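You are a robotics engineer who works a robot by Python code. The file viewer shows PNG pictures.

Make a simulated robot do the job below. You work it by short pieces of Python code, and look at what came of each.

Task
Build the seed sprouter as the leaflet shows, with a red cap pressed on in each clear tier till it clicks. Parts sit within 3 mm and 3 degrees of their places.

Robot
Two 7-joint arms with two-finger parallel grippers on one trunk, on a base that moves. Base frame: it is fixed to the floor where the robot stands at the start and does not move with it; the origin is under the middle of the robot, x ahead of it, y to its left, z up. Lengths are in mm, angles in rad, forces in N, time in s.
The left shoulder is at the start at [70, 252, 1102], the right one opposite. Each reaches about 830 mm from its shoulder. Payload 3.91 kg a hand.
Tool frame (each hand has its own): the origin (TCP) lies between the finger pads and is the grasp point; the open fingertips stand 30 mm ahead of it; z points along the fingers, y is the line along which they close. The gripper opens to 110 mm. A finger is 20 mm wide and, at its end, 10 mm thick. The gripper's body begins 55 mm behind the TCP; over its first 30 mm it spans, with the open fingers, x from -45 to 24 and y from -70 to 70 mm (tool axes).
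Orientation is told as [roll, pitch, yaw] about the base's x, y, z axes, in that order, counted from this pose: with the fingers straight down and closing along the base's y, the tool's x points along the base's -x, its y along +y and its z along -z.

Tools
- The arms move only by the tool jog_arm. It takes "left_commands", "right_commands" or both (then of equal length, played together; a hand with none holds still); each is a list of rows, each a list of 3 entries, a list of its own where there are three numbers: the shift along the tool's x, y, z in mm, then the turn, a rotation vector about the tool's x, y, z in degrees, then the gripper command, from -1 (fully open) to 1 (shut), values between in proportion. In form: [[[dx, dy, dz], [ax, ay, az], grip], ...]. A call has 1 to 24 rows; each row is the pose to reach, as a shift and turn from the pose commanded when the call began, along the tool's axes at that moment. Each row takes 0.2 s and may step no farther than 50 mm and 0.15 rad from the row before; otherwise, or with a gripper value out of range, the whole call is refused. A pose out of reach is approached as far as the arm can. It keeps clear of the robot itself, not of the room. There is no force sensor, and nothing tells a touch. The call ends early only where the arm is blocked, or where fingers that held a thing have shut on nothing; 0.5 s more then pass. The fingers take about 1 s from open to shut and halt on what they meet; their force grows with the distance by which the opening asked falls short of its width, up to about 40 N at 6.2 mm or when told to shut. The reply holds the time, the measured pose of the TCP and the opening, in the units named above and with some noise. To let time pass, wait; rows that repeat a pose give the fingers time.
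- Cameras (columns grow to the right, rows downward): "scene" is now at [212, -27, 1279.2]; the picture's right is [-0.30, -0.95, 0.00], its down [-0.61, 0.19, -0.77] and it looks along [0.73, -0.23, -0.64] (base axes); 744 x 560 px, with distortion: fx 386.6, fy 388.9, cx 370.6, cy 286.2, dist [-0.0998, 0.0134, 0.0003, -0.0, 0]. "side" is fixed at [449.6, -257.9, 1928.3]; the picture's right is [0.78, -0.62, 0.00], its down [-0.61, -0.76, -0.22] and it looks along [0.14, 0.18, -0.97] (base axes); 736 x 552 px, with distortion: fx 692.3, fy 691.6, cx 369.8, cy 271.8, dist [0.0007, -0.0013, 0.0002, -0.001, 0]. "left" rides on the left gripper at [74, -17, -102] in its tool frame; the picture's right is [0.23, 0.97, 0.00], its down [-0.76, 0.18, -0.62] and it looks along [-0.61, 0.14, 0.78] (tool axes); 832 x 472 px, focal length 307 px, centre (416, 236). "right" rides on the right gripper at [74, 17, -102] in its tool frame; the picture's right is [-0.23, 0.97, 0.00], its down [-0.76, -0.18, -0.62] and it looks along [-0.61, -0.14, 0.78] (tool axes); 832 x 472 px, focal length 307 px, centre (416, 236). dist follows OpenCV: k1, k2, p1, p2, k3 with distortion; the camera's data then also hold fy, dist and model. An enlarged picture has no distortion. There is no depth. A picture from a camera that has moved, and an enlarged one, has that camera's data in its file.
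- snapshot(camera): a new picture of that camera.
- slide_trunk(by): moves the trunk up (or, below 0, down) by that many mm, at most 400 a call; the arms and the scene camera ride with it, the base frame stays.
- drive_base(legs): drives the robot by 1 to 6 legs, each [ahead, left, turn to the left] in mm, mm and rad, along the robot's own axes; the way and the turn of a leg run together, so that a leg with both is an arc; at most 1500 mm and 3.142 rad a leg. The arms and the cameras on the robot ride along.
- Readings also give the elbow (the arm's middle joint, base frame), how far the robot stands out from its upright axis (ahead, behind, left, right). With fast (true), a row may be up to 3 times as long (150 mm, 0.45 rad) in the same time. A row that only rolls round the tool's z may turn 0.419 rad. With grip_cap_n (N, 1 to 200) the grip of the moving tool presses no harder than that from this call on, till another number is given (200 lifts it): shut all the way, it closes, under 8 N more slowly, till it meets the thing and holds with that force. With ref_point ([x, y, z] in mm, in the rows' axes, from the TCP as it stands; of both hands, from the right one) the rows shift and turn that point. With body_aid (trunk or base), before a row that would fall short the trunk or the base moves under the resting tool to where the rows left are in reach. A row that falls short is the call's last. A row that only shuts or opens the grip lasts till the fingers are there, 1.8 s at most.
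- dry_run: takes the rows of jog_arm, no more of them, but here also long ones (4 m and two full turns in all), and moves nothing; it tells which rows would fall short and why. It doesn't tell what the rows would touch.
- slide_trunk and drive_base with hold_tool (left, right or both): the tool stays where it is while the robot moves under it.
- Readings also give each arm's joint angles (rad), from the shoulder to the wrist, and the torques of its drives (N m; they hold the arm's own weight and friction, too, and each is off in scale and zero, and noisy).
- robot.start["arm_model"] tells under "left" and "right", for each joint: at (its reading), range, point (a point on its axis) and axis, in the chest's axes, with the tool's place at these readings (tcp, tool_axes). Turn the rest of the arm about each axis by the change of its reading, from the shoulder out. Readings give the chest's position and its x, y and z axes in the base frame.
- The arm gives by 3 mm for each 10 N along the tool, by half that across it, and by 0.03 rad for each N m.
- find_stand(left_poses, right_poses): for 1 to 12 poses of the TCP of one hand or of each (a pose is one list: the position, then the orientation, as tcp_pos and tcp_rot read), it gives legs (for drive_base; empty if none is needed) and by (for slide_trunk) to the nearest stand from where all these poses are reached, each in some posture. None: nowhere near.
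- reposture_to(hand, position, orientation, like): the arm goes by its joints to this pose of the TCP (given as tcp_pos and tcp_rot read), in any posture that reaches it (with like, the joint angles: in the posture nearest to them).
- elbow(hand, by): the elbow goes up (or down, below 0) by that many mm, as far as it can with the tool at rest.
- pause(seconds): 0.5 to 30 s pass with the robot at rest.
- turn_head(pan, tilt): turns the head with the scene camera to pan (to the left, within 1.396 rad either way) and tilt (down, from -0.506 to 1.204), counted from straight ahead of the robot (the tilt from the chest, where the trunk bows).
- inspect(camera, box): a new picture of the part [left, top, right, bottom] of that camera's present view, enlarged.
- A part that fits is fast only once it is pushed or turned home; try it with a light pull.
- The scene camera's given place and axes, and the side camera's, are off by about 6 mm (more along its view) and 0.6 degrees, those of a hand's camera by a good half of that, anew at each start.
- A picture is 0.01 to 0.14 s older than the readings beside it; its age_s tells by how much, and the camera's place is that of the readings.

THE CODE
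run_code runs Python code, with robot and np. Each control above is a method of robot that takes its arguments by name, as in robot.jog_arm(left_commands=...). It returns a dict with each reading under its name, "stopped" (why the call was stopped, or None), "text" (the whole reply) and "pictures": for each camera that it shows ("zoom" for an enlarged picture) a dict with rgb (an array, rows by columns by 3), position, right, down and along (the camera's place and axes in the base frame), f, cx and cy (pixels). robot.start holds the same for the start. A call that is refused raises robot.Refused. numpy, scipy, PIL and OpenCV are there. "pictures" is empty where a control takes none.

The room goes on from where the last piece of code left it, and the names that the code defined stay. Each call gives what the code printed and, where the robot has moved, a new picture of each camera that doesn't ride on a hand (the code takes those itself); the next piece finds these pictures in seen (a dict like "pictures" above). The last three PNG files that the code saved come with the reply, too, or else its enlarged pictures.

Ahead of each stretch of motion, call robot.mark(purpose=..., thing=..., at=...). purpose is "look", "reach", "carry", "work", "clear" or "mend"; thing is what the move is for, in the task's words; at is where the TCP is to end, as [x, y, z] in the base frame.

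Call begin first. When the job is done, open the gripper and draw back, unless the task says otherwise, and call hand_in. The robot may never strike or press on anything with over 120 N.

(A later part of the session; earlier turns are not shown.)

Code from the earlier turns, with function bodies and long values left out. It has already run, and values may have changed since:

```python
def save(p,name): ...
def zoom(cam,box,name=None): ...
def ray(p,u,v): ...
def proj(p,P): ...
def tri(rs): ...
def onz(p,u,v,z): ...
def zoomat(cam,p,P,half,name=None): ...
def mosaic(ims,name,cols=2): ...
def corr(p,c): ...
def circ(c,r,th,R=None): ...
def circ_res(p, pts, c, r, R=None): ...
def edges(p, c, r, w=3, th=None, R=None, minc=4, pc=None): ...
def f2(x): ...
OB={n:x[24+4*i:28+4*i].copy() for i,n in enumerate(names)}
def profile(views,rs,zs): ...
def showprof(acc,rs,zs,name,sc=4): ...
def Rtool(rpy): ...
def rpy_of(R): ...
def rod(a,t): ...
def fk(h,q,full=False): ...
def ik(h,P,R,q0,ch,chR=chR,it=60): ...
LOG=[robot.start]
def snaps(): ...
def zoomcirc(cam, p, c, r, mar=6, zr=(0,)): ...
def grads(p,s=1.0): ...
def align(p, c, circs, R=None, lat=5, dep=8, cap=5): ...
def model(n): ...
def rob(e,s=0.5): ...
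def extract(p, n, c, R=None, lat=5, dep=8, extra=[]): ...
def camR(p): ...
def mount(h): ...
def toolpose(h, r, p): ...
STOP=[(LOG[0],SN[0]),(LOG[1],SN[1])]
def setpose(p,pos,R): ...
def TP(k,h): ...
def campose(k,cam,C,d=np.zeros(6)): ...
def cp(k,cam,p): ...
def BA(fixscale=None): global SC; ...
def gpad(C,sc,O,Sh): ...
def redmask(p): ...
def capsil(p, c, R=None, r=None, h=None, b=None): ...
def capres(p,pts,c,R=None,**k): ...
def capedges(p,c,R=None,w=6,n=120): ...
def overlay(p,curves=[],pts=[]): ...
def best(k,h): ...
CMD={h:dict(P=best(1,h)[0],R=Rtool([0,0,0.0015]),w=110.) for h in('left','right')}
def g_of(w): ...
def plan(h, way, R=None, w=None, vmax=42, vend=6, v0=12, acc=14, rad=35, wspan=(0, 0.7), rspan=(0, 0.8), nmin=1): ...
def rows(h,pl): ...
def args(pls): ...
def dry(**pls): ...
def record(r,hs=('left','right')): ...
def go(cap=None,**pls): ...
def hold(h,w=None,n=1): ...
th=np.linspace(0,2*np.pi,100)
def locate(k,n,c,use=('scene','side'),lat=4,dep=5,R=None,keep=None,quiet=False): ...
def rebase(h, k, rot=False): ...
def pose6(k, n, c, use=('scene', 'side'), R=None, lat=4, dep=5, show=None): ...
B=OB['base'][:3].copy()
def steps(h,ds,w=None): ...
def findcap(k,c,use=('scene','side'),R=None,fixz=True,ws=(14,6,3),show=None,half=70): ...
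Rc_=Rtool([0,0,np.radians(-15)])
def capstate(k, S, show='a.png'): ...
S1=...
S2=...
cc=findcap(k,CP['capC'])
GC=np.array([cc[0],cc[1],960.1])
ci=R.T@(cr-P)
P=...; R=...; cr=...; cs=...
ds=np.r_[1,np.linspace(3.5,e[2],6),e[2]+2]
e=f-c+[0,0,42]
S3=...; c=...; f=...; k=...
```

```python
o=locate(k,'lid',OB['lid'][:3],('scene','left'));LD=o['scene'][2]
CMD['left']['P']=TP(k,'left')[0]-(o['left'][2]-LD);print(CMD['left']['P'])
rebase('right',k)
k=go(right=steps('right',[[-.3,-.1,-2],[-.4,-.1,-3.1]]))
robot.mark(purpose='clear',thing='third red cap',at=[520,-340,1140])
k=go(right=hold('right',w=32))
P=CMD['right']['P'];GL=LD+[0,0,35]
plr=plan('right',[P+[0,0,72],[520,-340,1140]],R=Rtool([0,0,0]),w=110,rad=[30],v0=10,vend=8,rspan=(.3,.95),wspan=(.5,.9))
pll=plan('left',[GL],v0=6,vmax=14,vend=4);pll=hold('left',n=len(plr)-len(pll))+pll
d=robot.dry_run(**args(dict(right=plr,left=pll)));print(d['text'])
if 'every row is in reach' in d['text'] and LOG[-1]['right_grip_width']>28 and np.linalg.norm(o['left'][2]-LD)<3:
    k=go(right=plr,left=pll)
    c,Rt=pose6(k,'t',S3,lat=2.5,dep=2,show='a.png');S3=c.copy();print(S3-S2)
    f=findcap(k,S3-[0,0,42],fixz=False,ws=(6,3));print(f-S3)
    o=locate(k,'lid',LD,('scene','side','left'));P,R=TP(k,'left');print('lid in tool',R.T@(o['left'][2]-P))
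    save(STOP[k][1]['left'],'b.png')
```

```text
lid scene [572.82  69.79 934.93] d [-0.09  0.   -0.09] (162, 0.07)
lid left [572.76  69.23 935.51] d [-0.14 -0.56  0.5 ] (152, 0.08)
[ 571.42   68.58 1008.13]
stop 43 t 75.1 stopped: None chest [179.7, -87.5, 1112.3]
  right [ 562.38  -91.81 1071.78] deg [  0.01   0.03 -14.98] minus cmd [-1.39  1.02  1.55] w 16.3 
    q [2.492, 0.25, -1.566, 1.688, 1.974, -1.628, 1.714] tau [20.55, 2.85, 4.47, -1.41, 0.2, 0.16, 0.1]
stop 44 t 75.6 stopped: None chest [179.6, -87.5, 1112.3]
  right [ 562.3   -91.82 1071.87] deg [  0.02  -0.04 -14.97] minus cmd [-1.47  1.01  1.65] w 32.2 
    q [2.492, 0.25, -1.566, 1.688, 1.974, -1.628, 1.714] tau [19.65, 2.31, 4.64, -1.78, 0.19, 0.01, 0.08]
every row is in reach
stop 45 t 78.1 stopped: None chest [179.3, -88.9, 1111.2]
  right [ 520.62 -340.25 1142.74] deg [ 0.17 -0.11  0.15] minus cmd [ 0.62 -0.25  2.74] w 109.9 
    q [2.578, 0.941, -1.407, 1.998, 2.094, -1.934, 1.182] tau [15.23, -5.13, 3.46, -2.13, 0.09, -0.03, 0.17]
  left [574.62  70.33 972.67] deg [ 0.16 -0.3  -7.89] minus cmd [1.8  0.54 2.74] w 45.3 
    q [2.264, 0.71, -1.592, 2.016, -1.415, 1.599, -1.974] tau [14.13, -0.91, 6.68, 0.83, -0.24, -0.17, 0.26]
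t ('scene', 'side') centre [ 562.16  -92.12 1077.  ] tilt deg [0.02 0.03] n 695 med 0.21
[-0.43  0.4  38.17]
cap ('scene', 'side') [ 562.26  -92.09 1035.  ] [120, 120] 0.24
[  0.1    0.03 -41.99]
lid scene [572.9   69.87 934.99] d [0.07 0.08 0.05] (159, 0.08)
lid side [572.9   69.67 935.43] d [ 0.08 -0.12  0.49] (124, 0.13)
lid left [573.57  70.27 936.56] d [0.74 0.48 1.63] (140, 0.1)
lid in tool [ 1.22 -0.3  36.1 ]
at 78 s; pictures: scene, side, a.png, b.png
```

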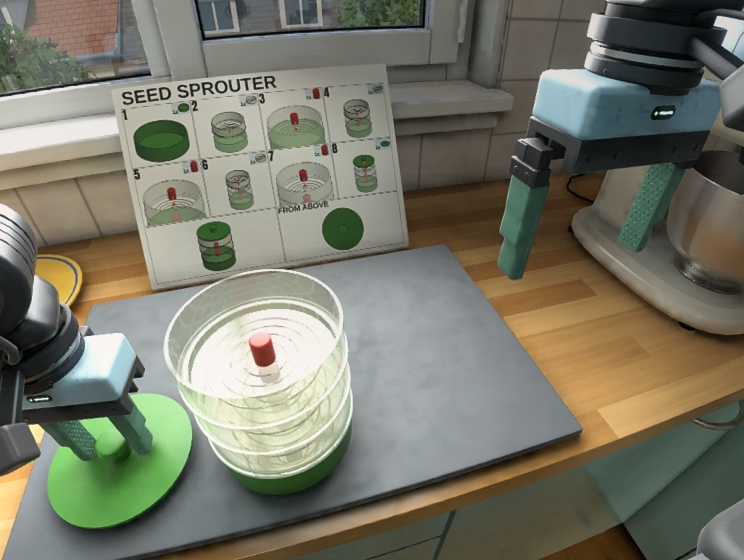

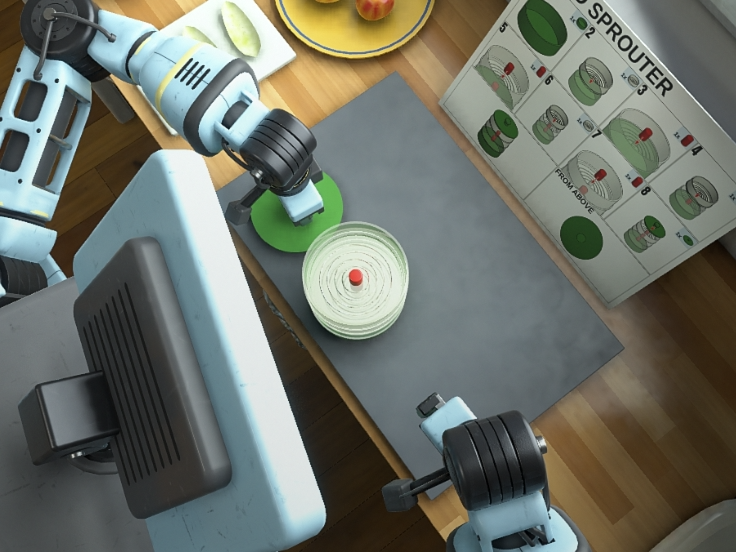

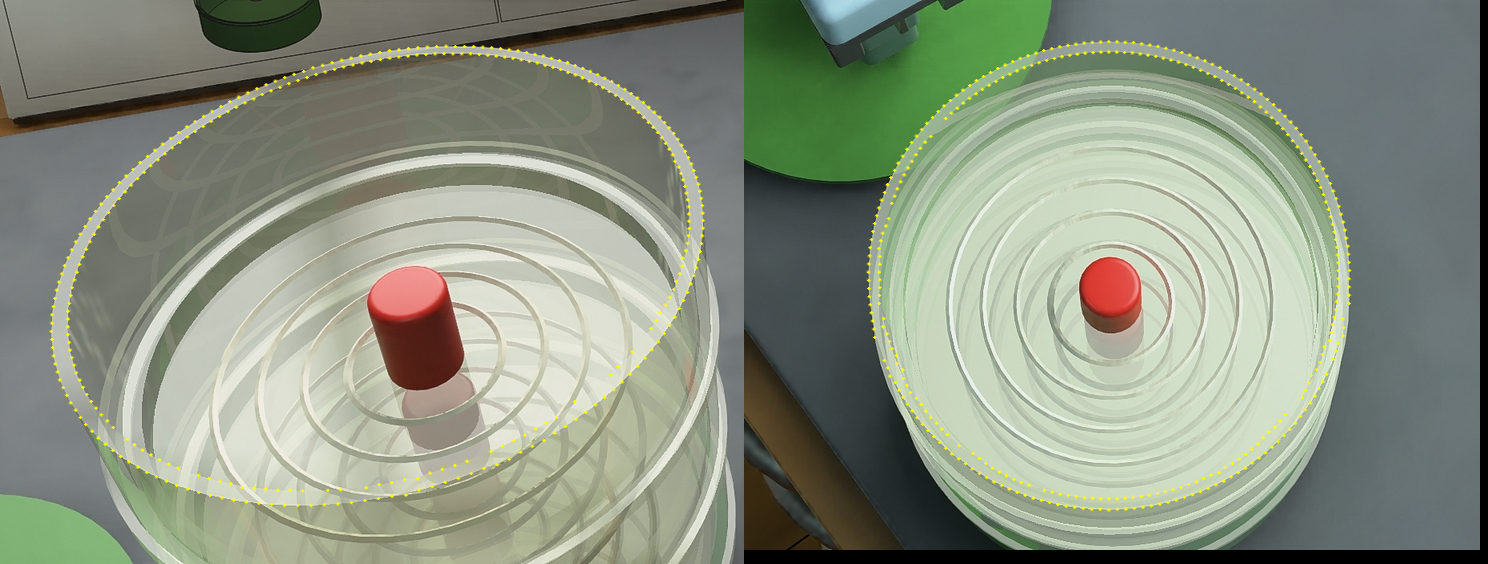

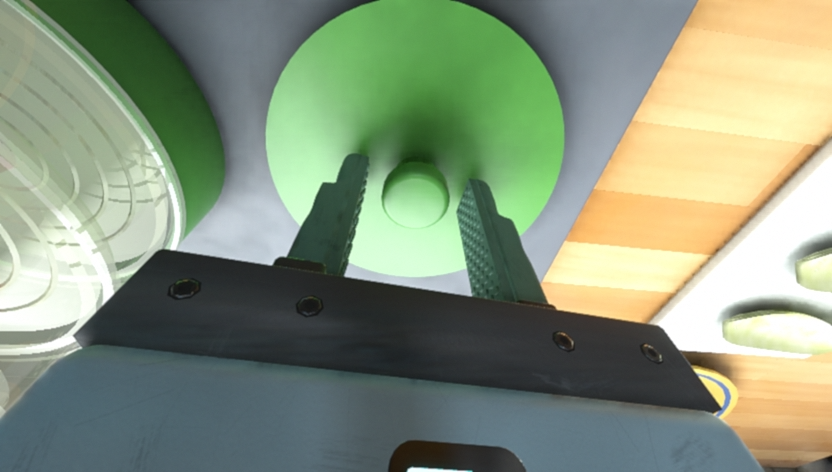

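```python
robot.mark(purpose='reach',thing='green lid',at=GL.round(1).tolist())
k=go(left=hold('left',w=0))
c,Rt=pose6(k,'lid',LD,lat=2.5,dep=2)
o=locate(k,'lid',c,('left',));P,R=TP(k,'left');inh=R.T@(o['left'][2]-P);print(inh)
if 26<LOG[-1]['left_grip_width']<32:
    CMD['left']['P']=c-CMD['left']['R']@inh
    Rq=Rtool([0,0,np.radians(-8)]);T=S3+[0,0,12+7]-Rq@inh;P=CMD['left']['P']
    pll=plan('left',[[P[0],P[1]+6,T[2]+20],T+[0,0,20],T],R=Rq,rad=[30,22],v0=8,vmax=32,vend=5)
    d=robot.dry_run(**args(dict(left=pll)));print(d['text'])
    if 'every row is in reach' in d['text']:
        robot.mark(purpose='carry',thing='green lid onto the top tier',at=(T-[0,0,15]).round(1).tolist())
        k=go(left=pll)
        c,Rt=pose6(k,'lid',S3+[0,0,19],show='a.png')
        o=locate(k,'lid',c,('left',))
        o=locate(k,'t',S3,('scene',),lat=1.5,dep=1)
        print('spigot foot minus rim centre',c+Rt@[0,0,-12]-S3)
        z=o['scene'][0];p=cp(k,'scene',z);save(overlay(p,[proj(p,circ(S3,68,th))]),'b.png')
```

```text
stop 46 t 78.6 stopped: None chest [179.3, -88.8, 1111.2]
  left [574.02  70.73 972.33] deg [ 0.25 -0.06 -7.84] minus cmd [1.19 0.94 2.39] w 28.5 
    q [2.264, 0.709, -1.59, 2.012, -1.412, 1.6, -1.976] tau [13.77, -1.37, 6.29, 0.44, -0.08, -0.06, 0.17]
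lid ('scene', 'side') centre [572.97  70.24 934.95] tilt deg [ 0.03 -0.08] n 291 med 0.14
lid left [572.79  71.05 936.18] d [-0.18  0.81  1.23] (143, 0.11)
[ 1.3  -0.   36.14]
every row is in reach
stop 47 t 81.6 stopped: None chest [178.6, -88.8, 1113.7]
  left [ 562.81  -92.23 1131.18] deg [ 0.18 -0.   -7.85] minus cmd [-0.64  0.06 -0.96] w 28.5 
    q [2.546, 0.197, -1.468, 1.555, -1.117, 1.759, -1.855] tau [14.47, 2.78, 6.26, -1.06, -0.27, -0.21, 0.27]
lid ('scene', 'side') centre [ 561.98  -91.49 1095.51] tilt deg [-0.01 -0.02] n 307 med 0.29
lid left [ 561.63  -92.02 1095.06] d [-0.35 -0.52 -0.45] (143, 0.15)
t scene [ 562.15  -92.08 1076.91] d [-0.01  0.04 -0.08] (140, 0.19)
spigot foot minus rim centre [-0.18  0.62  6.52]
at 82 s; pictures: scene, side, a.png, b.png
```

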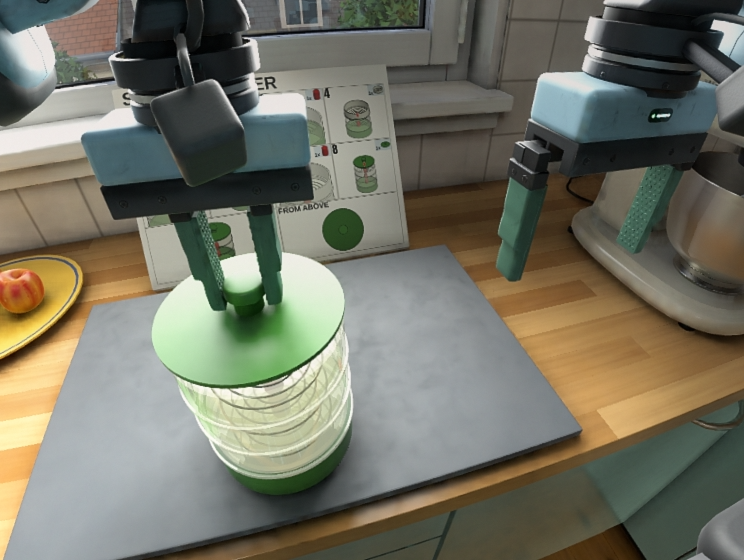

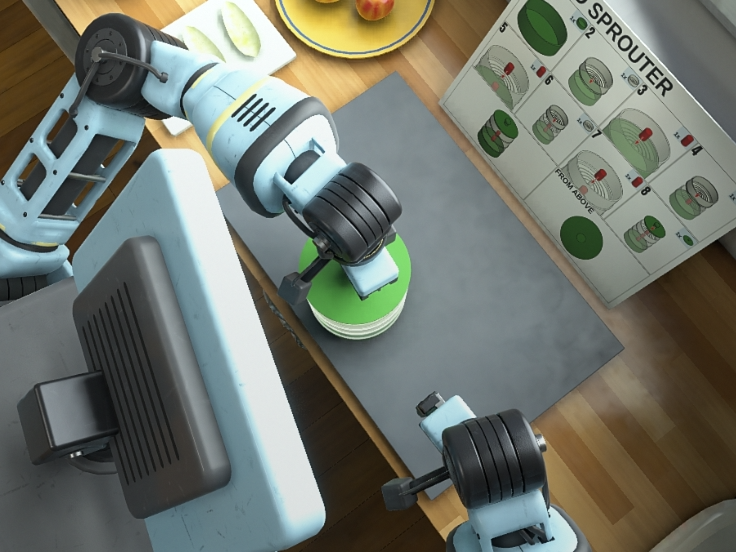

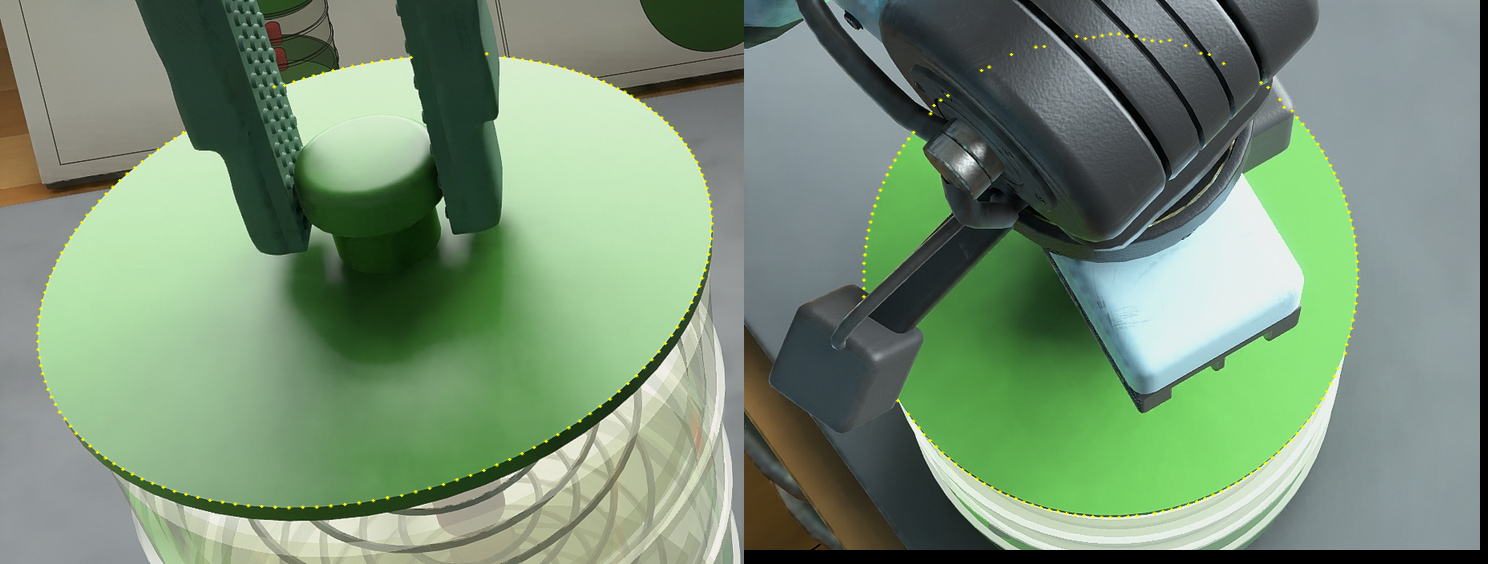

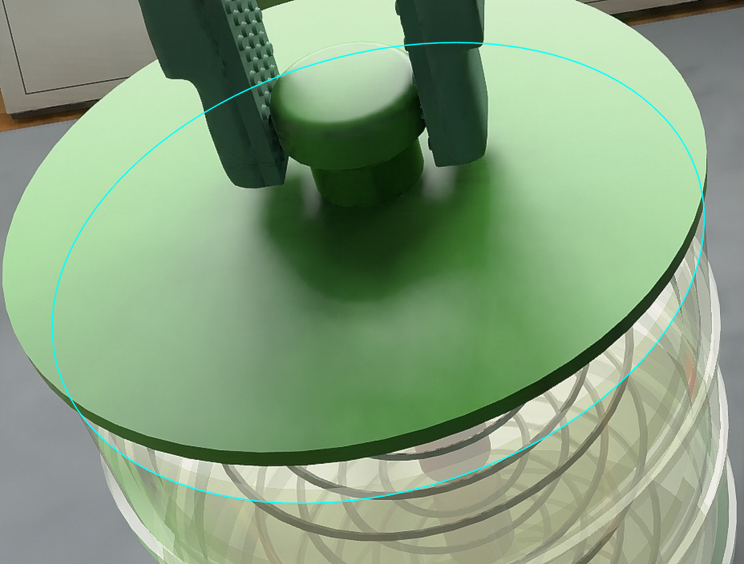

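```python
k=go(left=steps('left',[[0,-.75,-d] for d in(3,7,11,14.5,17.5)]))
c,Rt=pose6(k,'lid',S3+[0,0,4],lat=2,dep=2,show='a.png');print(c-S3,c-B)
o=locate(k,'lid',c,('left',),lat=2.5,dep=3)
```

```text
stop 48 t 82.7 stopped: None chest [178.3, -89.1, 1113.8]
  left [ 562.98  -92.92 1117.16] deg [ 0.19  0.04 -7.85] minus cmd [-0.47  0.12  2.51] w 28.5 
    q [2.522, 0.202, -1.478, 1.581, -1.138, 1.737, -1.843] tau [12.51, 0.92, 4.86, -0.34, -0.2, -0.19, 0.16]
lid ('scene', 'side') centre [ 562.51  -92.47 1080.93] tilt deg [ 0.03 -0.07] n 311 med 0.24
[ 0.35 -0.35  3.93] [  0.21   0.34 118.07]
lid left [ 561.76  -92.69 1080.94] d [-0.75 -0.22  0.01] (141, 0.12)
at 83 s; pictures: scene, side, a.png
```

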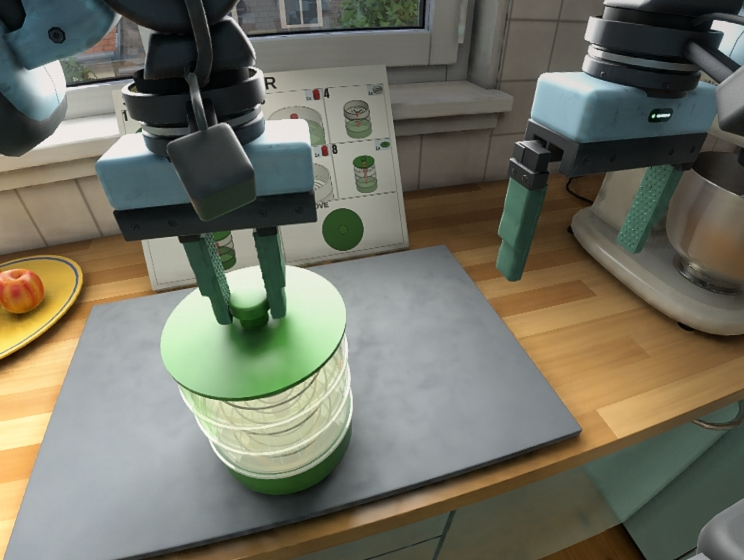

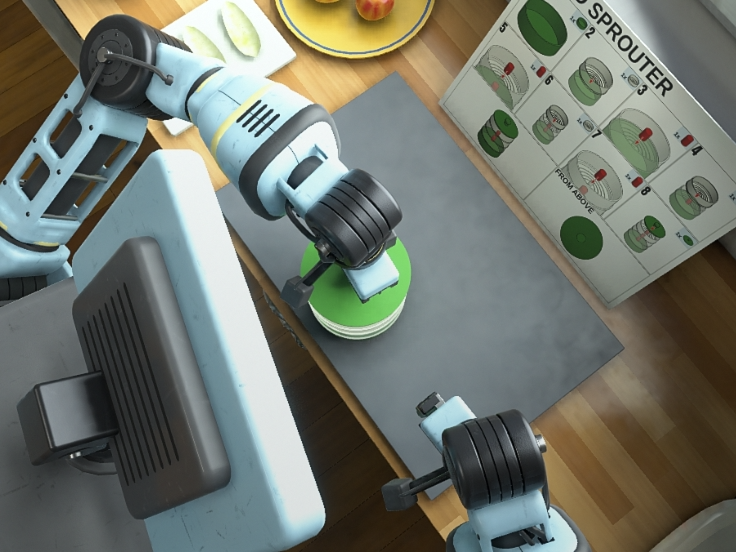

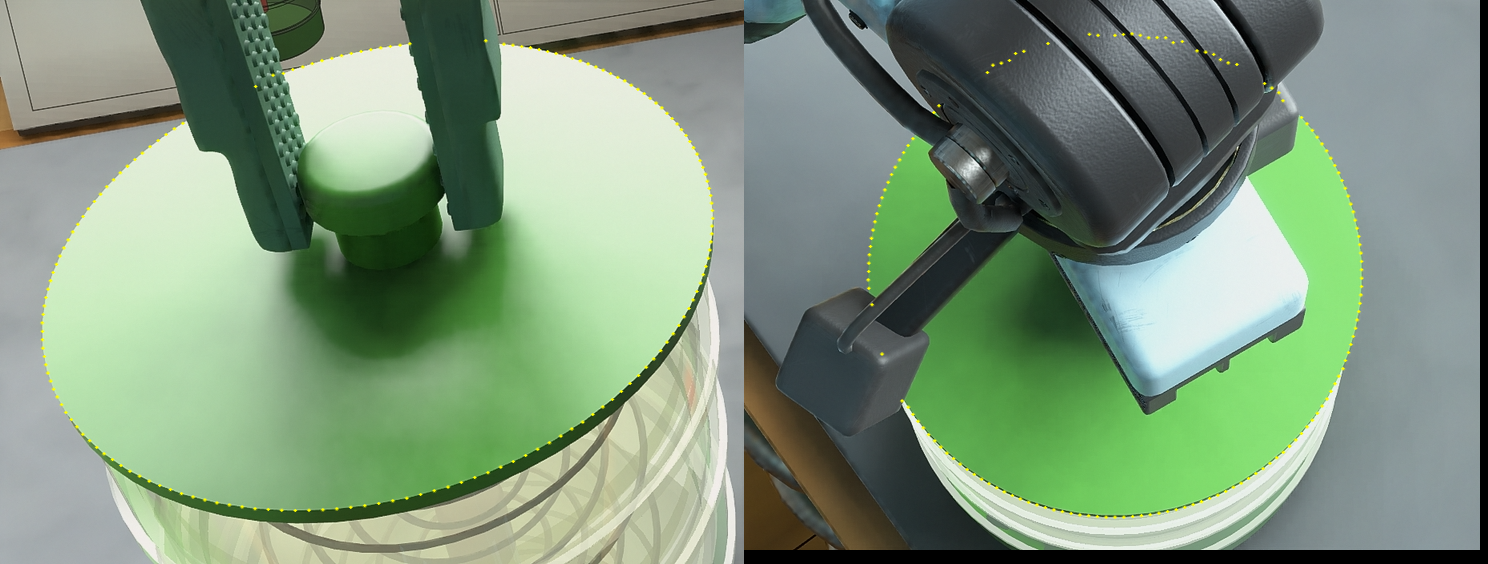

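```python
robot.mark(purpose='clear',thing='green lid',at=[520,140,1160])
k=go(left=steps('left',[[0,0,2.3]])+steps('left',[[0,0,2.3]],w=56))
P=CMD['left']['P']
pll=plan('left',[P+[0,0,50],[520,140,1160]],R=Rtool([0,0,0]),w=110,rad=[24],v0=10,vend=8,rspan=(.3,.95),wspan=(0,.5))
d=robot.dry_run(**args(dict(left=pll)));print(d['text'])
if 'every row is in reach' in d['text'] and LOG[-1]['left_grip_width']>45:
    k=go(left=pll)
    c,Rt=pose6(k,'lid',S3+[0,0,4],lat=2,dep=2);print(c-S3,c-B)
    z=zoomcirc('scene',STOP[k][1]['scene'],B,72,zr=(-40,140));p=cp(k,'scene',z)
    nearth=np.linspace(np.pi*.6,np.pi*1.4,40)
    im=overlay(p,[],[proj(p,circ(B-[0,0,40],68,nearth))]+[proj(p,circ(S_-[0,0,34],70,nearth)) for S_ in(S1,S2,S3)])
    mosaic([z,im],'a.png')
    ims=[]
    for h in('left','right'):
        z=zoomcirc(h,STOP[k][1][h],B,72,zr=(-40,120))
        ims+=[STOP[k][1][h]]+([z] if z else [])
    mosaic(ims,'b.png')
```

```text
stop 49 t 83.4 stopped: None chest [178.5, -89.1, 1113.7]
  left [ 564.55  -93.26 1116.03] deg [ 0.27  0.02 -7.86] minus cmd [ 1.11 -0.22 -0.91] w 56.2 
    q [2.52, 0.201, -1.48, 1.58, -1.14, 1.737, -1.845] tau [14.43, 2.25, 6.21, -0.61, -0.2, -0.19, 0.26]
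every row is in reach
stop 50 t 85.9 stopped: None chest [178.4, -89.1, 1113.9]
  left [ 519.44  141.01 1159.84] deg [-0.16 -0.25 -0.08] minus cmd [-0.56  1.01 -0.16] w 109.9 
    q [2.585, 0.864, -1.379, 1.96, -1.023, 1.943, -1.909] tau [11.19, -3.83, 4.85, -1.59, -0.19, -0.08, 0.25]
lid ('scene', 'side') centre [ 562.52  -92.55 1081.  ] tilt deg [ 0.02 -0.02] n 358 med 0.13
[ 0.35 -0.44  4.  ] [  0.22   0.25 118.14]
at 86 s; pictures: scene, side, a.png, b.png
```

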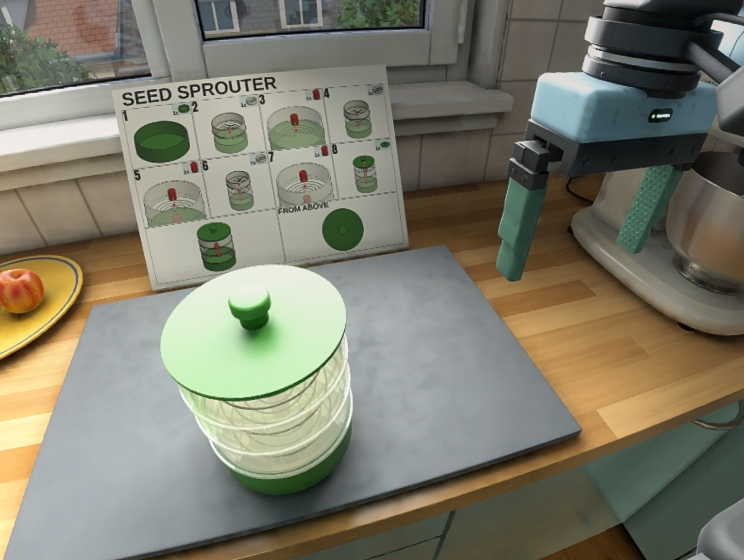

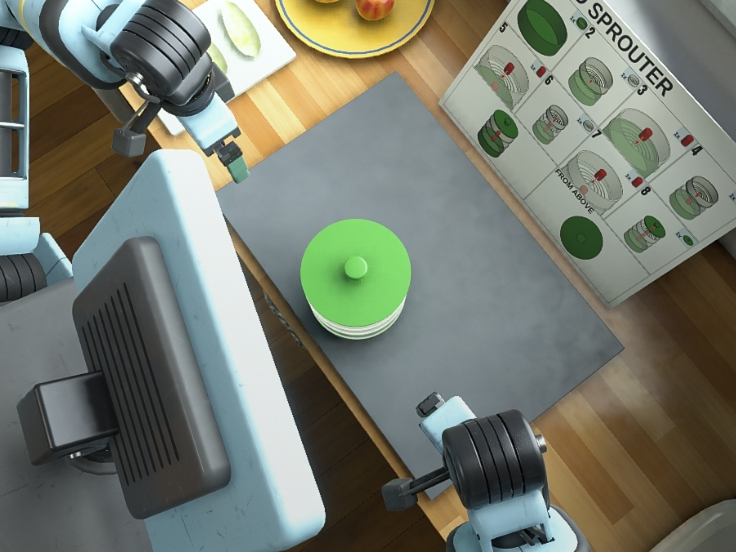

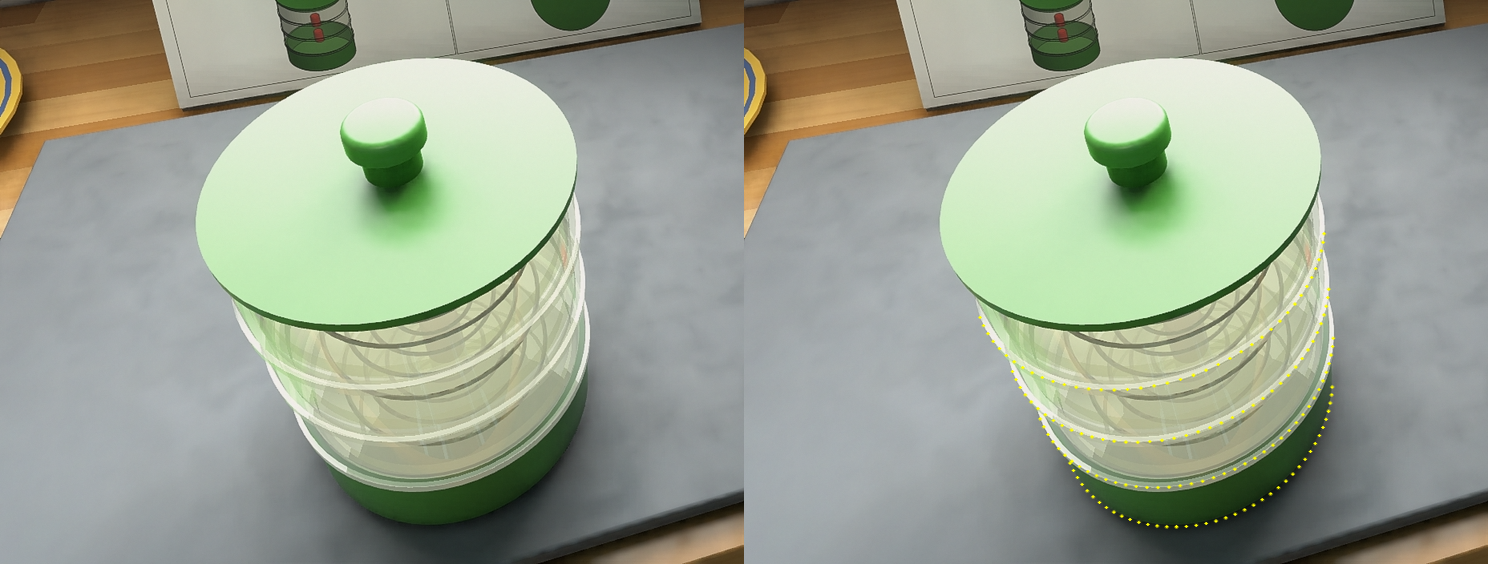

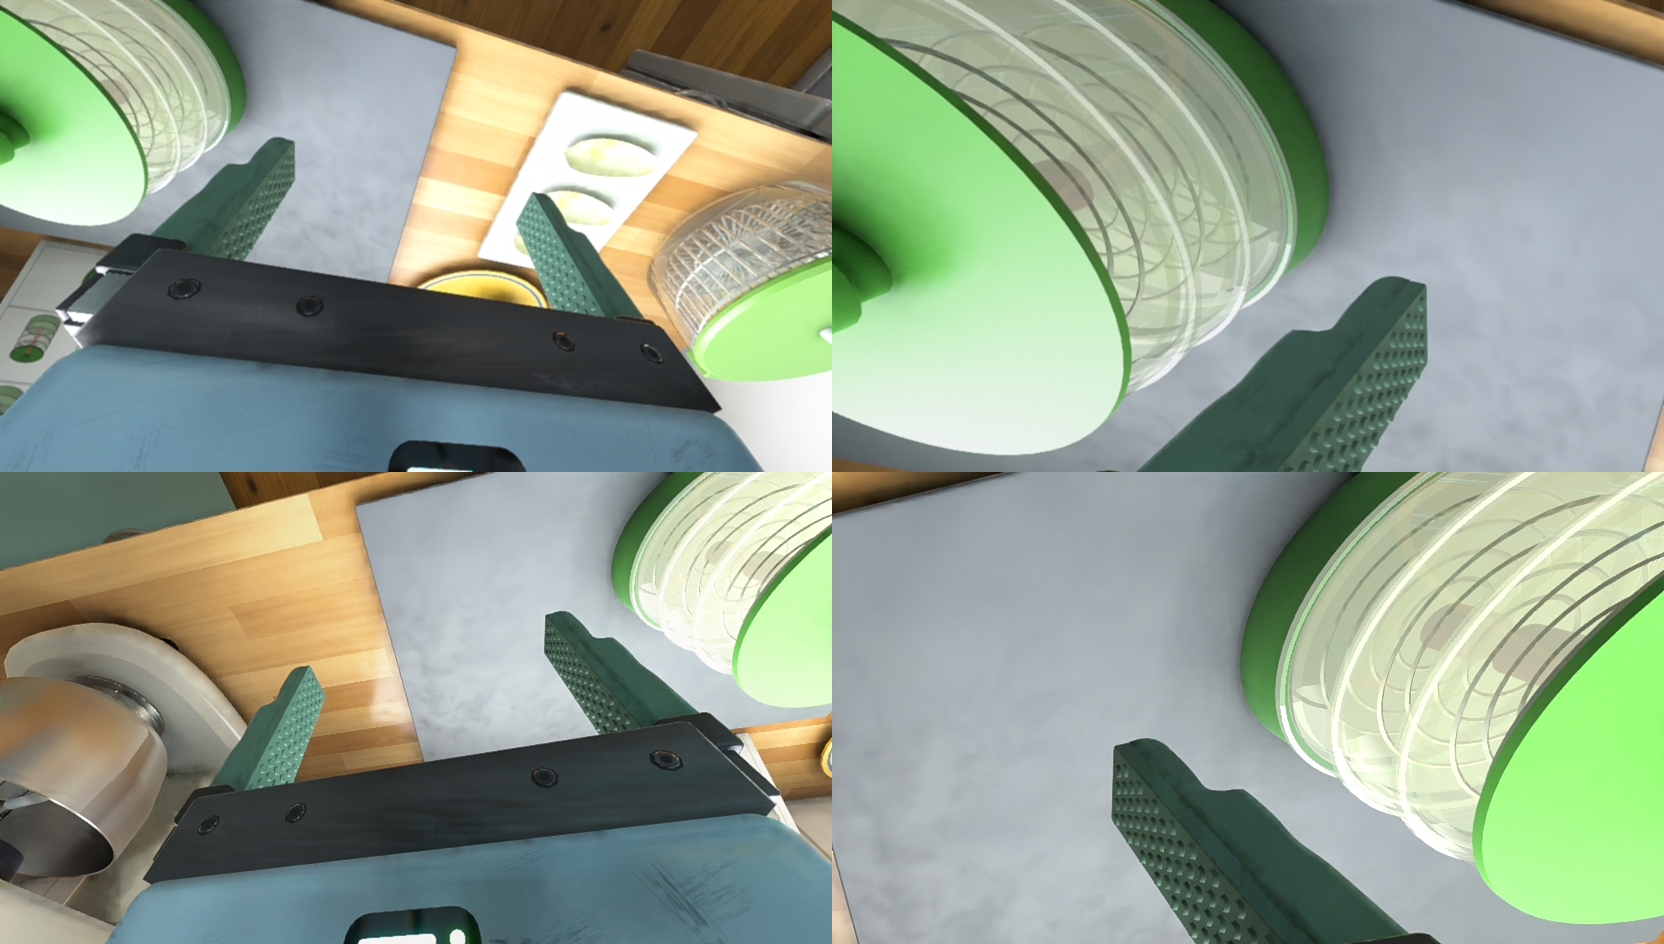

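Request:
hand_in()

```text
Handed in.
```

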